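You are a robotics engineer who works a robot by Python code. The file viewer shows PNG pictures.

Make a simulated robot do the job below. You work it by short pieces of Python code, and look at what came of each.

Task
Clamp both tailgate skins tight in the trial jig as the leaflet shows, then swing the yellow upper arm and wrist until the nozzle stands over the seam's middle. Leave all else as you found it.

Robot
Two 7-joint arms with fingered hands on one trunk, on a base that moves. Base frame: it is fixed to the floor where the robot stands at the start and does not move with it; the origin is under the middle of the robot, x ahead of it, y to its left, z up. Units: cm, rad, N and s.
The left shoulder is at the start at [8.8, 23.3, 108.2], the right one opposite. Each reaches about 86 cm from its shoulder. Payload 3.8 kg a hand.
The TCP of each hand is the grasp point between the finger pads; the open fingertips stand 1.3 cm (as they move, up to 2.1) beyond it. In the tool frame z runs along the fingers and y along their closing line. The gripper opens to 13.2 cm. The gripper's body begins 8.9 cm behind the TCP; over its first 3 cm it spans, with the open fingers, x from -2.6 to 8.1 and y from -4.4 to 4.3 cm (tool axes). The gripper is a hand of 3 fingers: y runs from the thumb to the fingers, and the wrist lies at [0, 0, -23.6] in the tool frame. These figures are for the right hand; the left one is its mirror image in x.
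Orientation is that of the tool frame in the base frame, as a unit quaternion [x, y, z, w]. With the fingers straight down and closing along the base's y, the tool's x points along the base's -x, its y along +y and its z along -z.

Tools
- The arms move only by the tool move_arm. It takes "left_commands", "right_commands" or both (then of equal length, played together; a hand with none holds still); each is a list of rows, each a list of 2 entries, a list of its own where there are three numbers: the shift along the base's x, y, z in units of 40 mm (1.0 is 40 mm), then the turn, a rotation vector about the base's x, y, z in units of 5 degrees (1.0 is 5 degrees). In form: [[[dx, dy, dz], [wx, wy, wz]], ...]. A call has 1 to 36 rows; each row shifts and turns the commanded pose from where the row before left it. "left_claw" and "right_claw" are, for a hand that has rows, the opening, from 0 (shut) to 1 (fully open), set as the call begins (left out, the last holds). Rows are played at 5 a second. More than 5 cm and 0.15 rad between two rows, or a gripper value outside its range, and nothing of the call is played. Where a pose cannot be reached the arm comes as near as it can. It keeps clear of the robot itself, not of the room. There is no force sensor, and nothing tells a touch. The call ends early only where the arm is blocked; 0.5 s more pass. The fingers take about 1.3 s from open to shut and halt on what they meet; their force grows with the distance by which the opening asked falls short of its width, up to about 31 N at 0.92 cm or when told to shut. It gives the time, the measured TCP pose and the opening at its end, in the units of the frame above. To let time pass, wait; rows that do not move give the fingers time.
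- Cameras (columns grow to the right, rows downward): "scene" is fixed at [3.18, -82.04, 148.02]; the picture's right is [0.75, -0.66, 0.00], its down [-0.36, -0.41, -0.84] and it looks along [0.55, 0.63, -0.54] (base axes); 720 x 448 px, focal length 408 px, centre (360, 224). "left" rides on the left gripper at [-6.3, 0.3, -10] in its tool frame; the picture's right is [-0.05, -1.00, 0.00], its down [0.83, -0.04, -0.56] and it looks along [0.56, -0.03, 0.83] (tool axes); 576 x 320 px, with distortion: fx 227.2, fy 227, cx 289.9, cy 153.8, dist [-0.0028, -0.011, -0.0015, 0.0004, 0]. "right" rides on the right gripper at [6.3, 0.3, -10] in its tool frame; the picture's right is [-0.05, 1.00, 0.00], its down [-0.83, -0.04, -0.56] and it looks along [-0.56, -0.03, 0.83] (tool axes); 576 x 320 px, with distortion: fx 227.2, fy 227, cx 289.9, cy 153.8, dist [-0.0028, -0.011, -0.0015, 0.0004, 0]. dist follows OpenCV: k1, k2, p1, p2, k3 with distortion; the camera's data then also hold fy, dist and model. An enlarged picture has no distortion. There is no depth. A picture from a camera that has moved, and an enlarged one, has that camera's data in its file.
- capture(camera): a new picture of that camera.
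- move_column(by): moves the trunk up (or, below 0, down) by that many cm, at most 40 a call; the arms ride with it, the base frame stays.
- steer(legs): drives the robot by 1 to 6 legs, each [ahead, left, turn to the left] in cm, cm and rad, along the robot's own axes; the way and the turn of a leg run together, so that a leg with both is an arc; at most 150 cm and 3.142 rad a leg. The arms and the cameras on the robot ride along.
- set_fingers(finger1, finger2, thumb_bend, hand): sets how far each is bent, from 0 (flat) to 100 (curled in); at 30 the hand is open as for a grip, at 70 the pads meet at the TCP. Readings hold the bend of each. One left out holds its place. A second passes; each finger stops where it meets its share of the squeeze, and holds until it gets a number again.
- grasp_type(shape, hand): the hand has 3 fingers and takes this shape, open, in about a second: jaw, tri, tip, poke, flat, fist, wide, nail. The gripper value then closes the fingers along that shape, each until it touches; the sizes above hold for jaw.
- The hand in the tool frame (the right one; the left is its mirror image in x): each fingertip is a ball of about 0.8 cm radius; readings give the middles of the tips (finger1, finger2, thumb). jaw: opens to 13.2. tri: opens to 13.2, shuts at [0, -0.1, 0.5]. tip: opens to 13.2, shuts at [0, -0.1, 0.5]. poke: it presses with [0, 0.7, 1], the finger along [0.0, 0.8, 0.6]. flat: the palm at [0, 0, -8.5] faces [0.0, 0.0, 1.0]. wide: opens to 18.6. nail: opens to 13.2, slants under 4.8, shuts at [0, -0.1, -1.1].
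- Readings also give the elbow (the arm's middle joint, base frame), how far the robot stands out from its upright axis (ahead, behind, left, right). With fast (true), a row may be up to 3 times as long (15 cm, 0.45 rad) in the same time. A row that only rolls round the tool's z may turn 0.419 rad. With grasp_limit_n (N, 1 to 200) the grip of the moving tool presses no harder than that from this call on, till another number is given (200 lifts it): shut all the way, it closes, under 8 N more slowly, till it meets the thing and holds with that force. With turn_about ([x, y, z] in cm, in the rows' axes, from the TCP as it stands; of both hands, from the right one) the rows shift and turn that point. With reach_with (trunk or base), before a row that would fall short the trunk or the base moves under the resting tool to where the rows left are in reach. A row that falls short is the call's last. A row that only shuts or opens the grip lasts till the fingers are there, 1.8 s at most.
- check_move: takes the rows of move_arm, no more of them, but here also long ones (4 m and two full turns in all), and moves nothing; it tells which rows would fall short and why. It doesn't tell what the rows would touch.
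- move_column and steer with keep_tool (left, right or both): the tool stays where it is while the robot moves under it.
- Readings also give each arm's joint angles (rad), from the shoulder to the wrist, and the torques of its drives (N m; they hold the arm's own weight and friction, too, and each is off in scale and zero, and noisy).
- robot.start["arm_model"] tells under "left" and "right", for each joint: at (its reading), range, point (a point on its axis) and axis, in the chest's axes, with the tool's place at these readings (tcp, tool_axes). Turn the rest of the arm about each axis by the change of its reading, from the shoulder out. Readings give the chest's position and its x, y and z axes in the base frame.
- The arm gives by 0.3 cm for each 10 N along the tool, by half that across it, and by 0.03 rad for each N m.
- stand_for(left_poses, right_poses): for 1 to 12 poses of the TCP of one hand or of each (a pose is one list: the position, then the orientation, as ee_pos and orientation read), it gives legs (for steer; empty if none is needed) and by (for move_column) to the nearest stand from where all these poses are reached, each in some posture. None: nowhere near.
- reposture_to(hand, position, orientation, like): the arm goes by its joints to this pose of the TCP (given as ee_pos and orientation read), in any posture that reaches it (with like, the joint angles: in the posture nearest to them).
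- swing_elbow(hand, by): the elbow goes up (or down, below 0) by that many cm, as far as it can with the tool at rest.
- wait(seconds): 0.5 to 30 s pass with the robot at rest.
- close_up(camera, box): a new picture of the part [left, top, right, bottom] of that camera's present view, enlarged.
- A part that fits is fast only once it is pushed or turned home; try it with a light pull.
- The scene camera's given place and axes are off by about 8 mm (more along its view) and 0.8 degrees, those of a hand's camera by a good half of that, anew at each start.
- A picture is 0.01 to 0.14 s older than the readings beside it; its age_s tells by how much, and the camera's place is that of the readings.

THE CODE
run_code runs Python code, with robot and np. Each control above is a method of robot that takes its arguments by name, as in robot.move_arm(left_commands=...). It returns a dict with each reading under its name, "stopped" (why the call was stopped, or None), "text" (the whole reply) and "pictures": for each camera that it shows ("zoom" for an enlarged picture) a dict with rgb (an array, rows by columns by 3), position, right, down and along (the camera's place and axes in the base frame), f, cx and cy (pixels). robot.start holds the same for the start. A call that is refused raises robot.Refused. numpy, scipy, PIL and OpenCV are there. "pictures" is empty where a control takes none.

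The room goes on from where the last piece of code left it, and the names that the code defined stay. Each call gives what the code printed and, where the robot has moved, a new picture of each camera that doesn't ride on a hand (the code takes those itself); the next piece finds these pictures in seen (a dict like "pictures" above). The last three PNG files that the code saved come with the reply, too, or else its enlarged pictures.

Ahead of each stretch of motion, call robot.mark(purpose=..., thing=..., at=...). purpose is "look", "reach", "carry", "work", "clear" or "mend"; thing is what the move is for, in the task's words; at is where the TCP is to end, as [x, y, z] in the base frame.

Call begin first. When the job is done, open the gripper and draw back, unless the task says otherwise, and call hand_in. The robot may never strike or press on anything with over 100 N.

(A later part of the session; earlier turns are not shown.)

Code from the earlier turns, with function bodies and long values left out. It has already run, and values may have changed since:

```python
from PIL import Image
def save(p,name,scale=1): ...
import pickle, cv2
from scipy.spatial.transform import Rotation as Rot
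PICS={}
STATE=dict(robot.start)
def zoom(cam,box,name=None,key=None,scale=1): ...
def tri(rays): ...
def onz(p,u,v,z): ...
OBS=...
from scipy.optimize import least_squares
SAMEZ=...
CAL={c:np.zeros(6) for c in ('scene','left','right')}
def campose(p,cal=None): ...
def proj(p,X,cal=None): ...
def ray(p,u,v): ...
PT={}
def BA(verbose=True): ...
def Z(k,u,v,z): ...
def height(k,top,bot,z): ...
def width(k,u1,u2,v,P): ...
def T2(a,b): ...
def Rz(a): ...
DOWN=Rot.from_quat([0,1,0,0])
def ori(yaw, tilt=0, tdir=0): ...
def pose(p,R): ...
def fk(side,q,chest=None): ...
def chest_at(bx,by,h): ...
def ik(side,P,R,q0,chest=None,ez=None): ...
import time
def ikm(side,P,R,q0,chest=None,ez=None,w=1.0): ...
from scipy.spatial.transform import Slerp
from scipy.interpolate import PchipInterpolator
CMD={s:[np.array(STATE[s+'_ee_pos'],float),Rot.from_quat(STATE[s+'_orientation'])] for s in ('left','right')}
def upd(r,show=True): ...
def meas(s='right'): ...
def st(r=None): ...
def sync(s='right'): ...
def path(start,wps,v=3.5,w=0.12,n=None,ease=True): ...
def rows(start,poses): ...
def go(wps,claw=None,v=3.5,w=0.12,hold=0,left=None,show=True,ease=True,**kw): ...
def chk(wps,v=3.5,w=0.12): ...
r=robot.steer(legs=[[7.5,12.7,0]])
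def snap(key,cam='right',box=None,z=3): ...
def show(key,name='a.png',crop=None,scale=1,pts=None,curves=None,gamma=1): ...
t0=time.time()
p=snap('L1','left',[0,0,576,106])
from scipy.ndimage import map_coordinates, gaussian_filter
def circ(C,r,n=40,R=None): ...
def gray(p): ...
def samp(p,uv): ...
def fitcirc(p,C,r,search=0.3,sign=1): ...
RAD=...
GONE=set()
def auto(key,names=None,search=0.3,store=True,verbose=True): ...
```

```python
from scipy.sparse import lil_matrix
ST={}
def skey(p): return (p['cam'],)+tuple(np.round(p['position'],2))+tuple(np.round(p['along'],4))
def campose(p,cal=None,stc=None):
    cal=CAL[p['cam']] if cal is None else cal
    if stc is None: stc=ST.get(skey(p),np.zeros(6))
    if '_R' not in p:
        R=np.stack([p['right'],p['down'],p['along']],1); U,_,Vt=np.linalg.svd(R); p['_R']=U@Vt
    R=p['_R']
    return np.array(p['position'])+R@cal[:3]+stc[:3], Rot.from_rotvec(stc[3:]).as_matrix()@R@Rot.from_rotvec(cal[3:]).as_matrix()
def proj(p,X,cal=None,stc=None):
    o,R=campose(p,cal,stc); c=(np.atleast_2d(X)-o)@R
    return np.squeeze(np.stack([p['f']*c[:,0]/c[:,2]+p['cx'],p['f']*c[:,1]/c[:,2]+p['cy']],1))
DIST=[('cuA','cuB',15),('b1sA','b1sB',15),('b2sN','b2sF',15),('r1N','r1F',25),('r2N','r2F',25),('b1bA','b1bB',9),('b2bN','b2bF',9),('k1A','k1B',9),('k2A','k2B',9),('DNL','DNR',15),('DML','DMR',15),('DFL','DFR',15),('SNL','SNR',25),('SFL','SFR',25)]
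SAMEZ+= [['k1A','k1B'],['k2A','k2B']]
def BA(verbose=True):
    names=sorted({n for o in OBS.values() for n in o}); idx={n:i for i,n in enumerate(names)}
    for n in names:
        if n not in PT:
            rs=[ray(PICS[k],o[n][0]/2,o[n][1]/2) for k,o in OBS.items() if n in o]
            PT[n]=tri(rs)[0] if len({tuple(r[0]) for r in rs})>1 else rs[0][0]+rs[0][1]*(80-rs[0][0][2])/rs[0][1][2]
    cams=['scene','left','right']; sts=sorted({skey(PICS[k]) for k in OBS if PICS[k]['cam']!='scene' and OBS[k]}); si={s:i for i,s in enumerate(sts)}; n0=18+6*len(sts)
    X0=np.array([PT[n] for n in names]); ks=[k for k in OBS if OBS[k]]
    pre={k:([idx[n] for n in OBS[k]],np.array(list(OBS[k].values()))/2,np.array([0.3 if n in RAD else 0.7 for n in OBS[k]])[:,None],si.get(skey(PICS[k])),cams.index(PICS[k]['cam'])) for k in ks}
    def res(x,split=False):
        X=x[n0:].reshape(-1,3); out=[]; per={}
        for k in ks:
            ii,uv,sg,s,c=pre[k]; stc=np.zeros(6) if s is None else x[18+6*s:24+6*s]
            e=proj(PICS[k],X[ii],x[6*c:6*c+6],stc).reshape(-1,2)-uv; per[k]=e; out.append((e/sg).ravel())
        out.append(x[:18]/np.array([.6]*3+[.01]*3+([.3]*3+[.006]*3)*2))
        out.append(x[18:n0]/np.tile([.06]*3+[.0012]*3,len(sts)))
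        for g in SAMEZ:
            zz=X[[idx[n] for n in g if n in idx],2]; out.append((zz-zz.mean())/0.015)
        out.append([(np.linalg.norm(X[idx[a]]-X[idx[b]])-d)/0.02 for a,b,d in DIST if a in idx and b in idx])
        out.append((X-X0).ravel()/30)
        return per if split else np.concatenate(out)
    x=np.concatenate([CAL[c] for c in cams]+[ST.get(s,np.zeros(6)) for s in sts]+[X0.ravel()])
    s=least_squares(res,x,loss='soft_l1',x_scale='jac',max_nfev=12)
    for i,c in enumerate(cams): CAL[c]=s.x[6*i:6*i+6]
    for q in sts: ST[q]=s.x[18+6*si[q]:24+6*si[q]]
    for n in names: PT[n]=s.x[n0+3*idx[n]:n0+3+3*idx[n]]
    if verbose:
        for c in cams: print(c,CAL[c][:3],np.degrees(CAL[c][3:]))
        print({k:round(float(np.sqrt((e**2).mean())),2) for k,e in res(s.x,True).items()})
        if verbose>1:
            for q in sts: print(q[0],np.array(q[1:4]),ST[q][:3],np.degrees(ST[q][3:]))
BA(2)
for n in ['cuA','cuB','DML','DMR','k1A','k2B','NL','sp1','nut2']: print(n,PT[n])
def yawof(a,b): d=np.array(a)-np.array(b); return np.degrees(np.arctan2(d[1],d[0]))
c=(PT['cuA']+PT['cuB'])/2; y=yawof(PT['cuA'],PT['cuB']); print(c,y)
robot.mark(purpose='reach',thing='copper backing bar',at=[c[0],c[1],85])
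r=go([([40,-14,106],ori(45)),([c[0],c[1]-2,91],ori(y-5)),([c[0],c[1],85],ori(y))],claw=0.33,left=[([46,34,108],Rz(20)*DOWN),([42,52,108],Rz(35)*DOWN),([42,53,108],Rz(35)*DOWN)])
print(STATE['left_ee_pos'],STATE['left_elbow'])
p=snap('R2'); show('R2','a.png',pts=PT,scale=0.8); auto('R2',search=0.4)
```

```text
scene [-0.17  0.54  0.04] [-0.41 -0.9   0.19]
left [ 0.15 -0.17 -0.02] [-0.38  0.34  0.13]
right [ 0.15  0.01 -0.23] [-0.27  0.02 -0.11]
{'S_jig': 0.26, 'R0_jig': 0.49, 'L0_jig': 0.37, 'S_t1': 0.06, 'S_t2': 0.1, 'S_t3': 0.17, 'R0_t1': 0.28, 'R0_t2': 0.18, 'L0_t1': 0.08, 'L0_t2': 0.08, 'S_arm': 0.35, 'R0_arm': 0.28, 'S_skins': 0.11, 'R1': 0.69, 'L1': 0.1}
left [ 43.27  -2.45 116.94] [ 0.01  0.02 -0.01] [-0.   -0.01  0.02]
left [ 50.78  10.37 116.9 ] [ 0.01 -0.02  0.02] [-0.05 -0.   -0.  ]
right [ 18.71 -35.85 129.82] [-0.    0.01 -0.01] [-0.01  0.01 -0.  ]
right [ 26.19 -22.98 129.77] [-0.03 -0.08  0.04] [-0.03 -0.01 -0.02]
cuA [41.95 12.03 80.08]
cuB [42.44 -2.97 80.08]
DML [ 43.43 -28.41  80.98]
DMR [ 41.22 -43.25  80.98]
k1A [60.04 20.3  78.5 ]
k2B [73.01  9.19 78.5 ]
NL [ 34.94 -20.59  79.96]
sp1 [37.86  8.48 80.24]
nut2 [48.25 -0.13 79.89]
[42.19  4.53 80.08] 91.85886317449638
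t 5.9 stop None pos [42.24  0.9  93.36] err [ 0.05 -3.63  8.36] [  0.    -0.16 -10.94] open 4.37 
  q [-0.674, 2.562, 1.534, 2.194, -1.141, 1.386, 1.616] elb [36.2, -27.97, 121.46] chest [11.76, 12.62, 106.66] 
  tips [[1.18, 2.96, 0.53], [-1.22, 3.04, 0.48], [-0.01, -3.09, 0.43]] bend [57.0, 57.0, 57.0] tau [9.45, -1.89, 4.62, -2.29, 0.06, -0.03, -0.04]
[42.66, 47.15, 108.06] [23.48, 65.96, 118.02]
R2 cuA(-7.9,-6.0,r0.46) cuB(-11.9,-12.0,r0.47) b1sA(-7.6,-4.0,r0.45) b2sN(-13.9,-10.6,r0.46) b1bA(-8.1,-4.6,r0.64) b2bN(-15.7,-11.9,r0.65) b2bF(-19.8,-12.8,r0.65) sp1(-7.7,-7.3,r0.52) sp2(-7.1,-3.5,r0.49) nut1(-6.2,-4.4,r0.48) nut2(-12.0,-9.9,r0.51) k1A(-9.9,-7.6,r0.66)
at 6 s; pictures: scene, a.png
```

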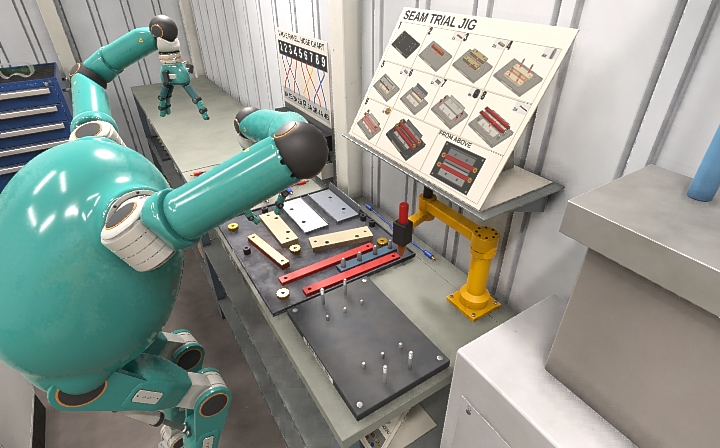

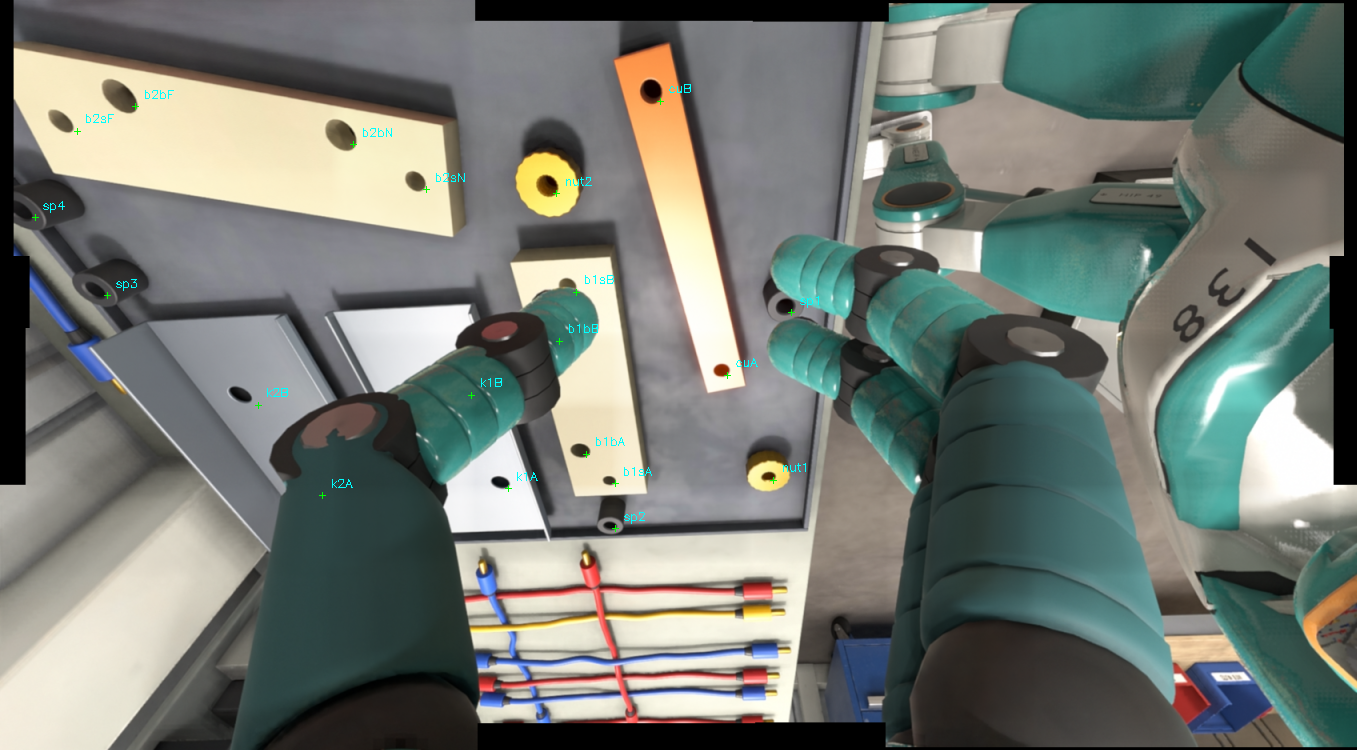

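```python
print(r['text'][:1500])
auto('R2',['k2B','b2sF','sp3','sp4'],search=0.9)
BA(2)
for n in ['cuA','cuB','DML','DMR','k1A','k2B','NL','sp1','nut2']: print(n,PT[n])
c=(PT['cuA']+PT['cuB'])/2; y=yawof(PT['cuA'],PT['cuB'])
for ez in (100,106,112,118,124):
    q,e,pts=ik('right',np.array([c[0],c[1],85]),ori(y),np.array([2,0.8,-1.5,2.2,-1.6,1.4,2]),ez=ez); print(ez,q,round(e,2),pts[3])
    q,e,pts=ik('right',np.array([42.3,-35.8,82]),ori(81.5),np.array([1.6,1.8,-1.5,2.2,-1.6,1.4,1]),ez=ez); print('   jig',q,round(e,2),pts[3])
```

```text
t: 5.9
left_ee_pos: [42.66, 47.15, 108.06]
left_orientation: [-0.266, 0.964, -0.001, 0.0]
left_opening: 13.21
left_shape: jaw
left_bend: [30.0, 30.0, 30.0]
left_fingertips: [[-1.17, 7.42, 0.47], [1.21, 7.36, 0.5], [0.0, -7.56, 0.42]]
left_joint angles: [2.279, 1.857, -1.115, 2.059, -0.976, 1.979, -0.166]
left_joint torques: [7.51, -0.18, 3.96, -2.4, 0.17, -0.05, -0.14]
left_elbow: [23.48, 65.96, 118.02]
right_ee_pos: [42.24, 0.9, 93.36]
right_orientation: [-0.649, 0.761, -0.001, 0.001]
right_opening: 4.37
right_shape: jaw
right_bend: [57.0, 57.0, 57.0]
right_fingertips: [[1.18, 2.96, 0.53], [-1.22, 3.04, 0.48], [-0.01, -3.09, 0.43]]
right_joint angles: [-0.674, 2.562, 1.534, 2.194, -1.141, 1.386, 1.616]
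right_joint torques: [9.45, -1.89, 4.62, -2.29, 0.06, -0.03, -0.04]
right_elbow: [36.2, -27.97, 121.46]
right hand out of reach, approached as far as the arm can: row 14 (row 14: joint 2 at its end (1 is at the shoulder); short by 2.1 cm and 0.07 rad)
left joints allow a turn about the tool's z of: [2.793, -3.142]
right joints allow a turn about the tool's z of: [1.396, -4.538]
trunk travel left (down, up): [-36.9, 11.3]
robot x, y, heading: [7.11, 12.81, -0.003]
stands out: [42.9, 28.0, 60.3, 47.7]
chest position: [11.76, 12.62, 106.66]
chest axes: [[0.8875, -0.0012, -0.4607], [0.0014, 1.0, 0.0001], [0.4607, -0.0007, 0.8875]]
R2 k2B(-22.3,-13.0,r0.66) b2sF(-20.4,-12.4,r0.46) sp3(-15.3,-7.3,r0.45) sp4?(-18.2,-9.3,r0.46)
scene [-0.17  0.54  0.04] [-0.41 -0.9   0.19]
left [ 0.15 -0.17 -0.02] [-0.38  0.34  0.13]
right [ 0.15  0.01 -0.23] [-0.27  0.02 -0.11]
{'S_jig': 0.26, 'R0_jig': 0.49, 'L0_jig': 0.36, 'S_t1': 0.06, 'S_t2': 0.1, 'S_t3': 0.17, 'R0_t1': 0.28, 'R0_t2': 0.18, 'L0_t1': 0.07, 'L0_t2': 0.08, 'S_arm': 0.35, 'R0_arm': 0.28, 'S_skins': 0.11, 'R1': 0.68, 'L1': 0.1, 'R2': 2.49}
left [ 43.27  -2.45 116.94] [ 0.01  0.02 -0.01] [-0.   -0.01  0.02]
left [ 50.78  10.37 116.9 ] [ 0.01 -0.02  0.02] [-0.05 -0.   -0.  ]
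right [ 18.71 -35.85 129.82] [-0.    0.   -0.01] [-0.01  0.01 -0.  ]
right [ 26.19 -22.98 129.77] [-0.03 -0.08  0.04] [-0.03 -0.01 -0.02]
right [ 40.93  -5.29 103.46] [-0.2   0.37  0.01] [0.19 0.13 0.12]
cuA [41.95 12.03 80.08]
cuB [42.44 -2.97 80.08]
DML [ 43.43 -28.41  80.98]
DMR [ 41.22 -43.25  80.98]
k1A [60.04 20.29 78.5 ]
k2B [73.01  9.18 78.5 ]
NL [ 34.94 -20.59  79.96]
sp1 [37.86  8.48 80.24]
nut2 [48.25 -0.13 79.89]
100 [ 1.62  0.84 -0.91  2.32 -1.6   1.87  1.75] 0.0 [ 45.21 -23.96 100.05]
   jig [ 2.94  2.36 -2.5   2.07 -1.69  1.6   0.47] 0.0 [ 13.16 -42.55 105.21]
106 [ 1.81  0.94 -1.13  2.32 -1.54  1.66  1.75] 0.0 [ 45.48 -25.08 106.03]
   jig [ 2.89  2.33 -2.47  2.07 -1.67  1.56  0.48] 0.0 [ 13.19 -42.65 106.12]
112 [ 2.04  1.01 -1.38  2.33 -1.49  1.45  1.74] 0.0 [ 45.13 -25.04 112.  ]
   jig [ 2.43  2.19 -2.18  2.09 -1.54  1.35  0.49] 0.0 [ 13.93 -42.67 112.15]
118 [ 2.28  1.02 -1.65  2.33 -1.42  1.24  1.71] 0.0 [ 44.18 -23.81 117.97]
   jig [ 1.55  2.14 -1.43  2.1  -1.36  1.12  0.46] 0.0 [ 15.62 -41.36 117.95]
124 [ 2.54  0.97 -1.95  2.33 -1.34  1.01  1.66] 0.0 [ 42.5  -21.17 123.93]
   jig [ 0.7   2.26 -0.77  2.08 -1.12  0.87  0.35] 0.0 [ 18.62 -38.03 123.77]
at 6 s; pictures: none, as the robot has not moved
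```

```python
import inspect
src=inspect.getsource(BA) if False else None
_ls=least_squares
def lsq_robust(res,x,it=8):
    # Gauss-Newton with Huber weights
    for i in range(it):
        r0=res(x); J=np.empty((len(r0),len(x)))
        for j in range(len(x)):
            d=np.zeros(len(x)); d[j]=1e-6; J[:,j]=(res(x+d)-r0)/1e-6
        w=np.ones(len(r0)) if i<2 else np.sqrt(np.minimum(1,2.0/np.maximum(np.abs(r0),1e-9)))
        dx=np.linalg.lstsq(J*w[:,None],-r0*w,rcond=None)[0]; x=x+dx
        if i>2 and np.abs(dx).max()<2e-3: break
    class S: pass
    s=S(); s.x=x; return s
def BA2(v=1):
    global least_squares
    least_squares=lambda f,x,**k: lsq_robust(f,x)
    try: BA(v)
    finally: least_squares=_ls
BA2(2)
for n in ['cuA','cuB','DML','DMR','k1A','k2B','NL','sp1','nut2']: print(n,PT[n])
c=(PT['cuA']+PT['cuB'])/2; y=yawof(PT['cuA'],PT['cuB'])
qt,e,pts=ik('right',np.array([c[0],c[1],88]),ori(y),np.array([1.8,0.9,-1.1,2.3,-1.5,1.6,1.8]),ez=107); print(qt,e,pts[3])
q0=np.array(STATE['right_joint angles'])
for a in np.linspace(0,1,11):
    P,A,pts=fk('right',q0+(qt-q0)*a); print(P,A[:,2],pts[3],pts[5])
```

```text
scene [0.06 0.52 0.26] [-0.34 -0.83  0.21]
left [ 0.2  -0.46 -0.24] [-0.25  0.39  0.24]
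right [ 0.1   0.31 -0.03] [-0.31 -0.05 -0.06]
{'S_jig': 0.3, 'R0_jig': 0.47, 'L0_jig': 0.41, 'S_t1': 0.06, 'S_t2': 0.07, 'S_t3': 0.15, 'R0_t1': 0.21, 'R0_t2': 0.16, 'L0_t1': 0.08, 'L0_t2': 0.09, 'S_arm': 0.29, 'R0_arm': 0.23, 'S_skins': 0.07, 'R1': 0.08, 'L1': 0.06, 'R2': 0.06}
left [ 43.27  -2.45 116.94] [ 0.01  0.03 -0.01] [0.01 0.01 0.01]
left [ 50.78  10.37 116.9 ] [ 0.01 -0.03  0.01] [-0.03 -0.   -0.01]
right [ 18.71 -35.85 129.82] [ 0.01  0.04 -0.01] [0.02 0.02 0.  ]
right [ 26.19 -22.98 129.77] [-0.02 -0.05  0.04] [-0.   -0.03 -0.02]
right [ 40.93  -5.29 103.46] [-0.01  0.02 -0.02] [-0.01 -0.02  0.02]
cuA [42.41 11.96 80.1 ]
cuB [42.88 -3.04 80.11]
DML [ 43.82 -28.49  81.02]
DMR [ 41.6  -43.32  81.02]
k1A [59.89 19.12 79.29]
k2B [72.69  8.1  79.29]
NL [ 35.36 -20.65  79.98]
sp1 [38.32  8.4  80.26]
nut2 [48.69 -0.22 79.92]
[ 1.84  0.94 -1.04  2.3  -1.46  1.72  1.74] 3.440340663165042e-06 [ 45.56 -24.94 107.  ]
[42.17  0.7  93.25] [ 0. -0. -1.] [ 36.21 -28.26 121.18] [ 42.16   0.73 116.89]
[45.56 -6.84 95.56] [ 0.11 -0.09 -0.99] [ 31.28 -31.93 123.48] [ 42.9   -4.75 118.96]
[ 46.89 -13.48  97.35] [ 0.17 -0.12 -0.98] [ 26.54 -35.58 123.19] [ 42.87 -10.68 120.48]
[ 46.92 -18.25  97.54] [ 0.19 -0.09 -0.98] [ 22.98 -38.86 120.57] [ 42.45 -16.16 120.66]
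[ 46.65 -20.36  96.04] [ 0.18 -0.01 -0.98] [ 21.39 -41.32 116.25] [ 42.32 -20.18 119.28]
[ 46.68 -19.48  93.58] [ 0.16  0.1  -0.98] [ 22.17 -42.55 111.21] [ 43.01 -21.84 116.81]
[ 46.96 -15.86  91.16] [ 0.1   0.2  -0.97] [ 25.27 -42.21 106.55] [ 44.5  -20.62 114.19]
[ 46.95 -10.37  89.51] [ 0.04  0.26 -0.96] [ 30.15 -40.16 103.3 ] [ 46.12 -16.54 112.31]
[46.12 -4.29 88.69] [-0.03  0.25 -0.97] [ 35.89 -36.41 102.17] [ 46.82 -10.21 111.57]
[44.45  1.   88.32] [-0.05  0.16 -0.99] [ 41.38 -31.2  103.46] [ 45.73  -2.77 111.62]
[42.64  4.46 88.  ] [-0. -0. -1.] [ 45.56 -24.94 107.  ] [ 42.65   4.45 111.64]
at 6 s; pictures: none, as the robot has not moved
```

```python
tgt=np.array([c[0],c[1],86.5])
robot.mark(purpose='reach',thing='copper backing bar',at=[float(a) for a in tgt])
r=robot.reposture_to(hand='right',position=[float(a) for a in tgt],orientation=[float(a) for a in ori(y).as_quat()],like=[float(a) for a in qt])
CMD['right']=[tgt,ori(y)]; upd(r); sync('left')
p=snap('R3'); auto('R3',search=0.4); BA2(2); show('R3','a.png',pts=PT,scale=0.8)
for n in ['cuA','cuB','DML','DMR','k1A','k2B','NL','sp1','nut2']: print(n,PT[n])
```

```text
t 11.2 stop None pos [42.66  4.63 86.55] err [0.02 0.17 0.05] [-0.   -0.   -0.01] open 4.37 
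  q [1.808, 0.942, -1.073, 2.309, -1.513, 1.695, 1.733] elb [45.47, -24.92, 106.37] chest [11.75, 12.68, 106.9] 
  tips [[1.18, 2.96, 0.53], [-1.22, 3.04, 0.48], [-0.01, -3.09, 0.43]] bend [57.0, 57.0, 57.0] tau [11.68, 3.38, 5.28, -0.1, 0.05, 0.07, -0.04]
R3 cuA(3.6,3.2,r0.47) b1sA(2.9,3.1,r0.45) b1sB(3.2,3.6,r0.46) b2sN(2.7,4.3,r0.46) b1bA(3.1,3.4,r0.64) b1bB(3.1,3.9,r0.65) sp2(3.0,3.3,r0.51) nut1(3.5,3.1,r0.49) nut2(3.2,3.3,r0.51) k1B(3.0,3.8,r0.66) k2A(3.3,3.5,r0.64)
scene [0.06 0.52 0.24] [-0.34 -0.84  0.2 ]
left [ 0.21 -0.42 -0.23] [-0.25  0.39  0.22]
right [ 0.09  0.28 -0.03] [-0.32 -0.06 -0.06]
{'S_jig': 0.3, 'R0_jig': 0.47, 'L0_jig': 0.4, 'S_t1': 0.06, 'S_t2': 0.07, 'S_t3': 0.16, 'R0_t1': 0.22, 'R0_t2': 0.17, 'L0_t1': 0.08, 'L0_t2': 0.09, 'S_arm': 0.29, 'R0_arm': 0.23, 'S_skins': 0.07, 'R1': 0.08, 'L1': 0.06, 'R2': 0.06, 'R3': 0.06}
left [ 43.27  -2.45 116.94] [ 0.02  0.03 -0.01] [0.01 0.01 0.01]
left [ 50.78  10.37 116.9 ] [ 0.   -0.04  0.01] [-0.03 -0.   -0.01]
right [ 18.71 -35.85 129.82] [0.02 0.04 0.01] [0.03 0.01 0.03]
right [ 26.19 -22.98 129.77] [-0.02 -0.05  0.06] [ 0.01 -0.04  0.01]
right [ 40.93  -5.29 103.46] [-0.05  0.05  0.01] [ 0.   -0.01  0.05]
right [42.5  -1.71 96.68] [ 0.04 -0.02 -0.08] [-0.02 -0.04 -0.09]
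cuA [42.37 11.95 80.12]
cuB [42.84 -3.04 80.13]
DML [ 43.79 -28.48  81.04]
DMR [ 41.57 -43.32  81.04]
k1A [59.86 19.13 79.3 ]
k2B [72.65  8.11 79.31]
NL [ 35.33 -20.66  80.  ]
sp1 [38.28  8.39 80.29]
nut2 [48.65 -0.22 79.94]
at 11 s; pictures: scene, a.png
```

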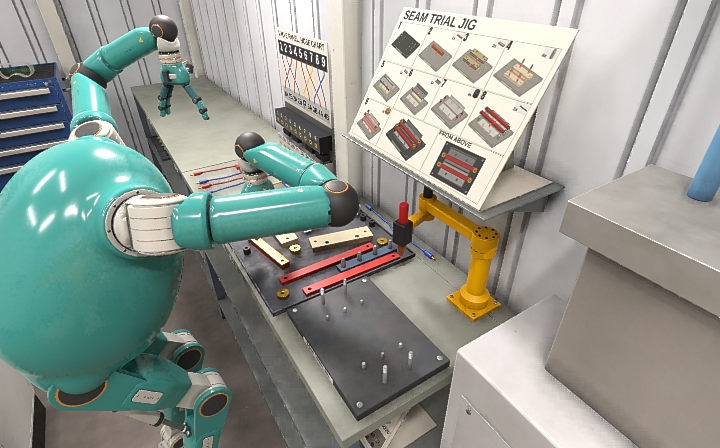

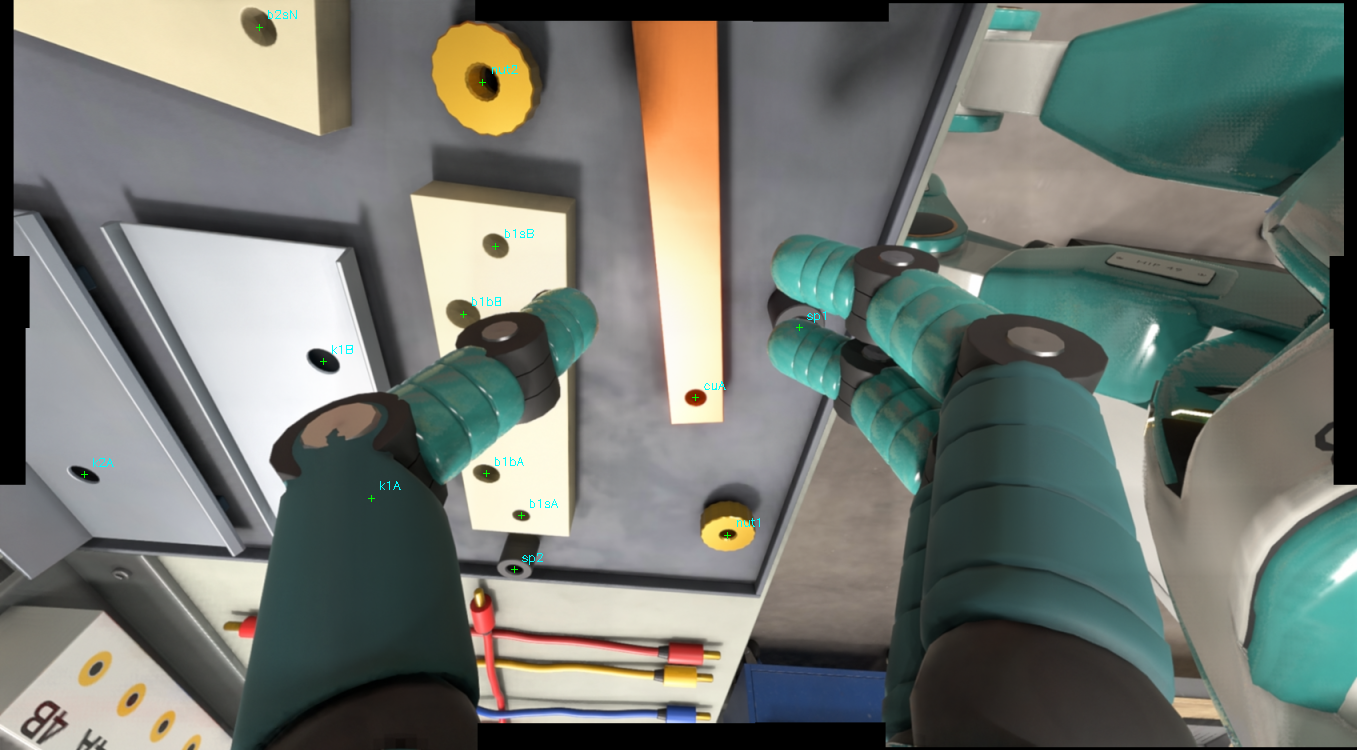

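```python
MOUNT=np.array([6.3,0.3,-10.0])
_r=np.array([-0.0521,0.9986,-0.0008]);_a=np.array([-0.5552,-0.0283,0.8313])
def mountdata(key):
    p=PICS[key]; s=p['state']; Rt=Rot.from_quat(s['right_orientation']).as_matrix(); campose(p)
    return Rt.T@(p['position']-np.array(s['right_ee_pos'])),Rt.T@p['_R']
md=[mountdata(k) for k in('R1','R2','R3')]
for m in md: print(m[0],np.round(m[1].T.ravel(),4).tolist())
RM=Rot.from_matrix([m[1] for m in md]+[DOWN.as_matrix().T@PICS['R0_jig']['_R']]).mean().as_matrix()
def toolpose(p):
    # tool pose that goes with the (localized) camera of picture p
    o,R=campose(p); c=CAL['right']; Rn=R@Rot.from_rotvec(c[3:]).as_matrix().T; Rt=Rn@RM.T
    return o-Rn@c[:3]-Rt@MOUNT,Rt
def ball(p,C,r):
    o,R=campose(p); d=(C-o)/np.linalg.norm(C-o); a=np.cross(d,R[:,1]); a/=np.linalg.norm(a); return circ(C,r,60,np.stack([a,np.cross(d,a),d],1))
def seg(a,b,n=20,m=0.04): return np.array(a,float)+np.linspace(m,1-m,n)[:,None]*(np.array(b,float)-np.array(a,float))
def edgeoff(p,uv,n,k,pol=0):
    ss=np.arange(-k,k+.01,0.25); Q=uv[:,None]+ss[None,:,None]*n[:,None]
    d=samp(p,Q+0.9*n[:,None])-samp(p,Q-0.9*n[:,None]); e=np.linalg.norm(d,axis=-1)
    e2=e*np.exp(-0.5*(ss/(1.2*k))**2)[None]; i=e2.argmax(1); H,W=p['rgb'].shape[:2]
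    black=(samp(p,Q).max(-1)<1).any(1)
    ok=(uv[:,0]>k+2)&(uv[:,0]<W-k-2)&(uv[:,1]>k+2)&(uv[:,1]<H-k-2)&(e.max(1)>7)&(i>0)&(i<len(ss)-1)&~black
    return ss[i],ok
def fitmodel(keys,model,x0,sig,ks=(10,5,2.5,2),verbose=True):
    # model(x,p) -> list of 3D polylines; fits x to the picture edges
    if isinstance(keys,str): keys=[keys]
    x=np.array(x0,float); x0=x.copy(); sig=np.array(sig,float)
    for k in ks:
        tg=[]
        for key in keys:
            p=PICS[key]; cs=model(x,p); o,R=campose(p); uv=[proj(p,c) for c in cs]; t=np.vstack([np.gradient(u,axis=0) for u in uv]); uv=np.vstack(uv)
            n=np.stack([t[:,1],-t[:,0]],1); n/=np.linalg.norm(n,axis=1)[:,None]+1e-9; off,ok=edgeoff(p,uv,n,k); ok&=((np.vstack(cs)-o)@R)[:,2]>2
            tg.append((p,uv+off[:,None]*n,n,ok))
        def f(x): return np.concatenate([(((proj(p,np.vstack(model(x,p)))-q)*n).sum(1))[ok] for p,q,n,ok in tg])
        for it in range(4):
            r0=f(x); J=np.stack([(f(x+1e-5*np.eye(len(x))[j])-r0)/1e-5 for j in range(len(x))],1); sc=max(0.4,k/4)*(3 if it==0 else 1); w=1/np.sqrt(1+(r0/sc)**2)/1.0
            A=np.vstack([J*w[:,None],np.diag(1/sig)]); x=x+np.linalg.lstsq(A,np.r_[-r0*w,(x0-x)/sig],rcond=None)[0]
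    r0=f(x); sd=np.sqrt(np.diag(np.linalg.inv(A.T@A)))
    if verbose: print('fit n',len(r0),'inl',round(float(np.mean(np.abs(r0)<0.7)),2),'x',np.round(x,3).tolist(),'sd',np.round(sd,3).tolist())
    return x
def frame(A,B):
    # part frame: origin midway, y toward A, z up
    A,B=np.array(A),np.array(B); return (A+B)/2,Rz(yawof(A,B)-90).as_matrix()
def rect(w,l,z=0,u=0): c=[(u-w/2,-l/2,z),(u-w/2,l/2,z),(u+w/2,l/2,z),(u+w/2,-l/2,z)]; return [seg(c[0],c[1],50,0.01),seg(c[1],c[2],12),seg(c[2],c[3],50,0.01),seg(c[3],c[0],12)]
def place(cs,T): return [T[0]+c@T[1].T for c in cs]
Tc=frame(PT['cuA'],PT['cuB'])
x=fitmodel(['R2','R3','S_t1'],lambda x,p:place(rect(x[0],x[1],x[2],x[3]),Tc),[2.35,18,0,0],[.2,.2,.05,.1])
Tb=frame(PT['b1sA'],PT['b1sB'])
x=fitmodel(['R2','R3','S_t1'],lambda x,p:place(rect(x[0],x[1],x[2],x[3]),Tb),[5.2,18,0,0],[.2,.2,.05,.1]); bw,bl=x[:2]
x=fitmodel(['R3','S_t1','S_skins'],lambda x,p:place([seg((-bw/2,-bl/2,-x[0]),(bw/2,-bl/2,-x[0]))],Tb),[1.75],[.2],ks=(4,2))
p=PICS['R3']; P,Rt=toolpose(p); print(P,Tc[0],Tb[0])
show('R3','a.png',crop=(600,230,1150,580),scale=2,curves=[ball(p,P+Rt@np.array(t),0.8) for t in STATE['right_fingertips']])
```

```text
[  6.12   0.48 -10.12] [-0.0515, 0.9987, -0.0009, -0.8308, -0.0433, -0.5549, -0.5542, -0.0278, 0.8319]
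[  6.32   0.29 -10.1 ] [-0.0521, 0.9986, -0.0018, -0.8306, -0.0444, -0.5551, -0.5544, -0.0275, 0.8318]
[  6.33   0.36 -10.13] [-0.0527, 0.9986, -0.0007, -0.8301, -0.0442, -0.5559, -0.5552, -0.0287, 0.8312]
fit n 344 inl 0.98 x [2.351, 17.958, -0.008, -0.002] sd [0.005, 0.015, 0.007, 0.003]
fit n 333 inl 0.97 x [5.18, 17.987, 0.007, 0.093] sd [0.006, 0.013, 0.008, 0.004]
fit n 55 inl 0.84 x [1.756] sd [0.011]
[42.66  4.58 86.61] [42.6   4.45 80.13] [50.53 12.27 80.13]
at 11 s; pictures: a.png
```

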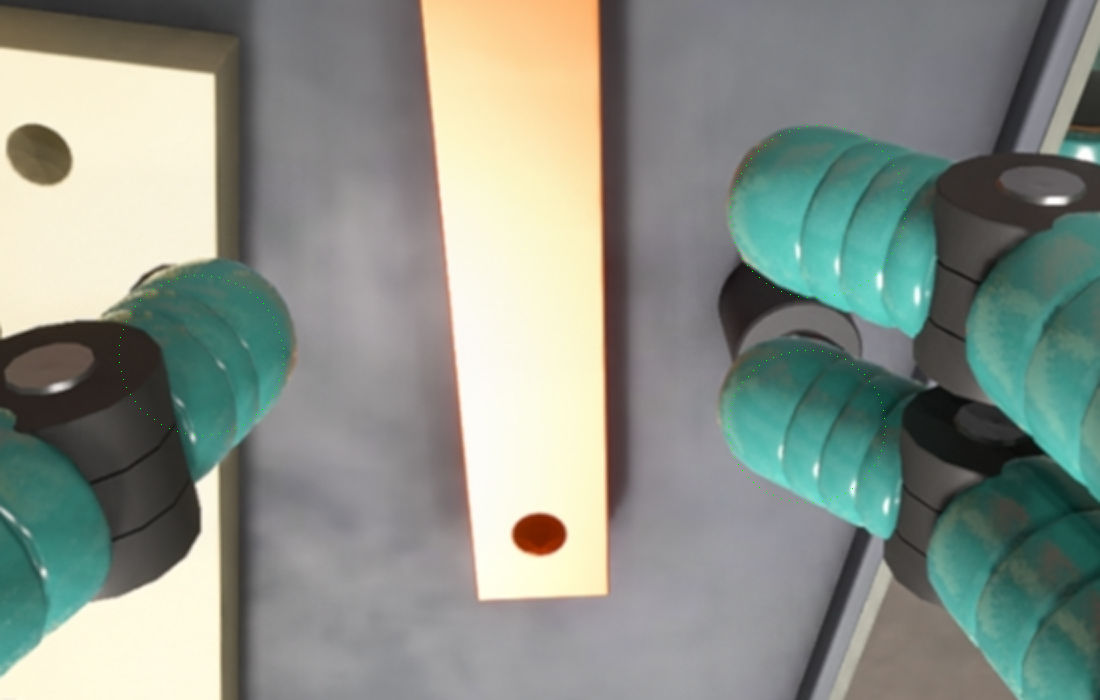

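```python
def intool(p,u,v,x):
    P,Rt=toolpose(p); o,d=ray(p,u,v); o=Rt.T@(o-P); d=Rt.T@d; return o+d*(x-o[0])/d[0]
for x in (2.1,2.3): print('f1 knuckle',intool(p,1120,322,x),'mid',intool(p,1294,429,x+0.1))
for x in (1.0,1.2): print('thumb knuckle',intool(p,624,413,x),'mid',intool(p,410,531,x+0.1))
print([Tb[0]+Tb[1]@np.array([0.093+a*2.59,-9,0]) for a in(-1,1)])
```

```text
f1 knuckle [ 2.1   4.28 -1.14] mid [ 2.2   5.   -4.48]
f1 knuckle [ 2.3   4.09 -1.6 ] mid [ 2.4   4.76 -4.77]
thumb knuckle [ 1.   -3.81 -1.39] mid [ 1.1  -5.61 -4.32]
thumb knuckle [ 1.2  -3.64 -1.73] mid [ 1.3  -5.37 -4.55]
[array([46.72,  3.74, 80.13]), array([51.84,  2.97, 80.13])]
at 11 s; pictures: none, as the robot has not moved
```

```python
def grip(claw,n=1,**kw):
    r=robot.move_arm(right_commands=[[[0,0,0],[0,0,0]]]*n,right_claw=float(claw),**kw); return upd(r)
c=Tc[0]; y=yawof(PT['cuA'],PT['cuB'])
g=np.array([c[0],c[1]-0.2,79.85])
robot.mark(purpose='reach',thing='copper backing bar',at=g.tolist())
go([(g,ori(y))],claw=0.25,v=2.0)
grip(0)
p=snap('R4'); auto('R4',['b1sB','b1bB','b1bA','b1sA','k1B','k1A','k2A','k2B','nut1','sp2','nut2','cuA'],store=False); show('R4','a.png',pts=PT,scale=0.8)
```

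```text
t 12.7 stop None pos [42.59  4.34 79.91] err [-0.01  0.09  0.06] [ 0.08  0.08 -0.11] open 3.41 
  q [1.676, 0.922, -1.173, 2.309, -1.71, 1.632, 1.709] elb [44.8, -25.8, 102.12] chest [11.75, 12.66, 106.9] 
  tips [[1.16, 2.48, 0.51], [-1.13, 2.43, 0.54], [-0.02, -2.52, 0.38]] bend [60.0, 60.0, 60.0] tau [10.57, 2.85, 4.32, 0.27, -0.13, -0.16, 0.0]
t 13.4 stop None pos [42.62  4.37 79.92] err [0.02 0.12 0.07] [ 0.08 -0.08 -0.11] open 2.36 
  q [1.676, 0.922, -1.171, 2.309, -1.712, 1.632, 1.71] elb [44.8, -25.8, 102.12] chest [11.74, 12.67, 106.9] 
  tips [[1.23, 1.98, 0.54], [-1.23, 1.97, 0.48], [-0.01, -1.98, 0.37]] bend [63.0, 63.0, 63.0] tau [11.06, 3.14, 4.42, 0.8, 0.1, 0.03, 0.05]
R4 b1sB(8.1,-0.4,r0.46) b1bB?(6.5,4.6,r0.65) b1bA?(2.4,5.7,r0.64) b1sA?(4.0,-2.3,r0.46) k1B?(8.9,-2.5,r0.64) k1A?(3.7,-2.8,r0.59) nut1(2.2,-3.3,r0.41) sp2?(8.0,-5.3,r0.49) nut2(11.3,3.3,r0.51) cuA(3.3,-1.6,r0.46)
at 13 s; pictures: scene, a.png
```

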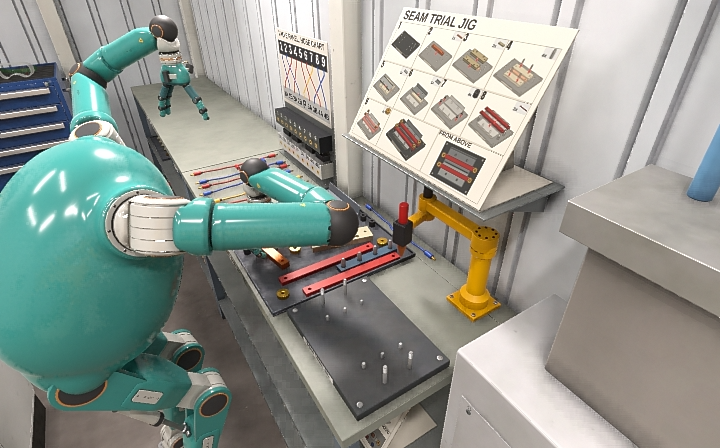

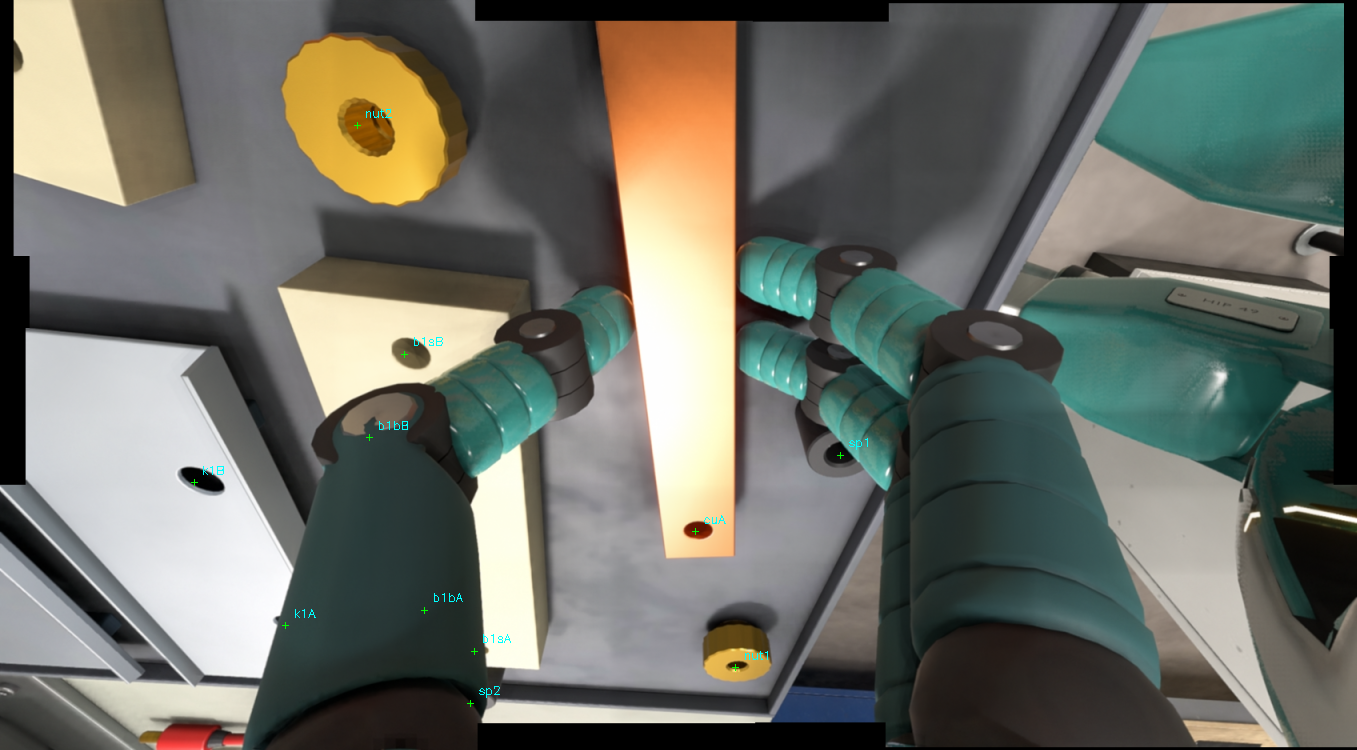

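```python
OBS['R4']={}; auto('R4',['b1sB','nut2','nut1'],search=0.3); BA2(0)
GONE|={'cuA','cuB'}
J=frame((PT['DML']+PT['DNL']+PT['DFL'])/3,(PT['DMR']+PT['DNR']+PT['DFR'])/3); JY=np.degrees(np.arctan2(J[1][1,1],J[1][0,1])); print(J[0],JY)
def jp(u,v,z): q=J[0]+J[1]@np.array([u,v,0]); q[2]=z; return q
wps=[([42.6,4.0,85],ori(y)),([43,-6,88],ori(y-2)),([43,-28,88],ori(JY+1)),(jp(0,-0.2,86),ori(JY)),(jp(0,-0.2,83.1),ori(JY))]
chk(wps)
```

```text
R4 b1sB(8.1,-0.4,r0.46) nut2(11.3,3.3,r0.51) nut1(2.2,-3.3,r0.41)
[ 42.66 -35.91  81.03] 81.54771399713935
every row is in reach
right fingertips at the last pose, as now bent (base frame): [[40.5, -37.0, 82.6], [40.8, -34.6, 82.6], [44.6, -36.4, 82.7]]
at 13 s; pictures: scene
```

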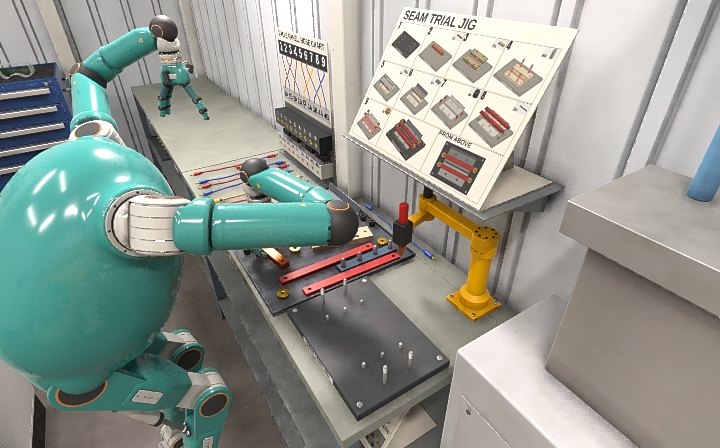

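```python
def safe_go(wps,**kw):
    ps=path(CMD['right'],wps,kw.get('v',3.5),kw.get('w',0.12)); k=max(1,int(np.ceil(len(ps)/36))); ps=ps[::-1][::k][::-1]
    t=robot.check_move(right_commands=rows(CMD['right'],ps))['text']
    if 'every row is in reach' not in t: print('NOT MOVED',t); raise SystemExit
    r=go(wps,**kw)
    for l in r['text'].split('\n'):
        if any(w in l for w in('out of reach','short','blocked','back')): print('!!',l)
    return r
robot.mark(purpose='carry',thing='copper backing bar',at=jp(0,-0.2,81.3).tolist())
r=go(wps)
p=snap('R5'); show('R5','a.png',pts=PT,scale=0.8)
zoom('scene',[305,290,425,400],'b.png','S5',2)
```

```text
t 17.2 stop None pos [ 42.66 -36.11  83.15] err [ 0.03 -0.01  0.05] [-0.25 -0.06  0.02] open 2.11 
  q [1.307, 2.159, -1.211, 2.08, -1.292, 1.093, 0.424] elb [16.04, -40.25, 119.72] chest [11.78, 12.64, 106.9] 
  tips [[1.22, 1.78, 0.52], [-1.19, 1.82, 0.47], [-0.01, -1.66, 0.3]] bend [64.0, 64.0, 64.0] tau [5.56, 10.5, 6.79, -2.01, -0.03, 0.12, 0.06]
at 17 s; pictures: scene, a.png, b.png
```

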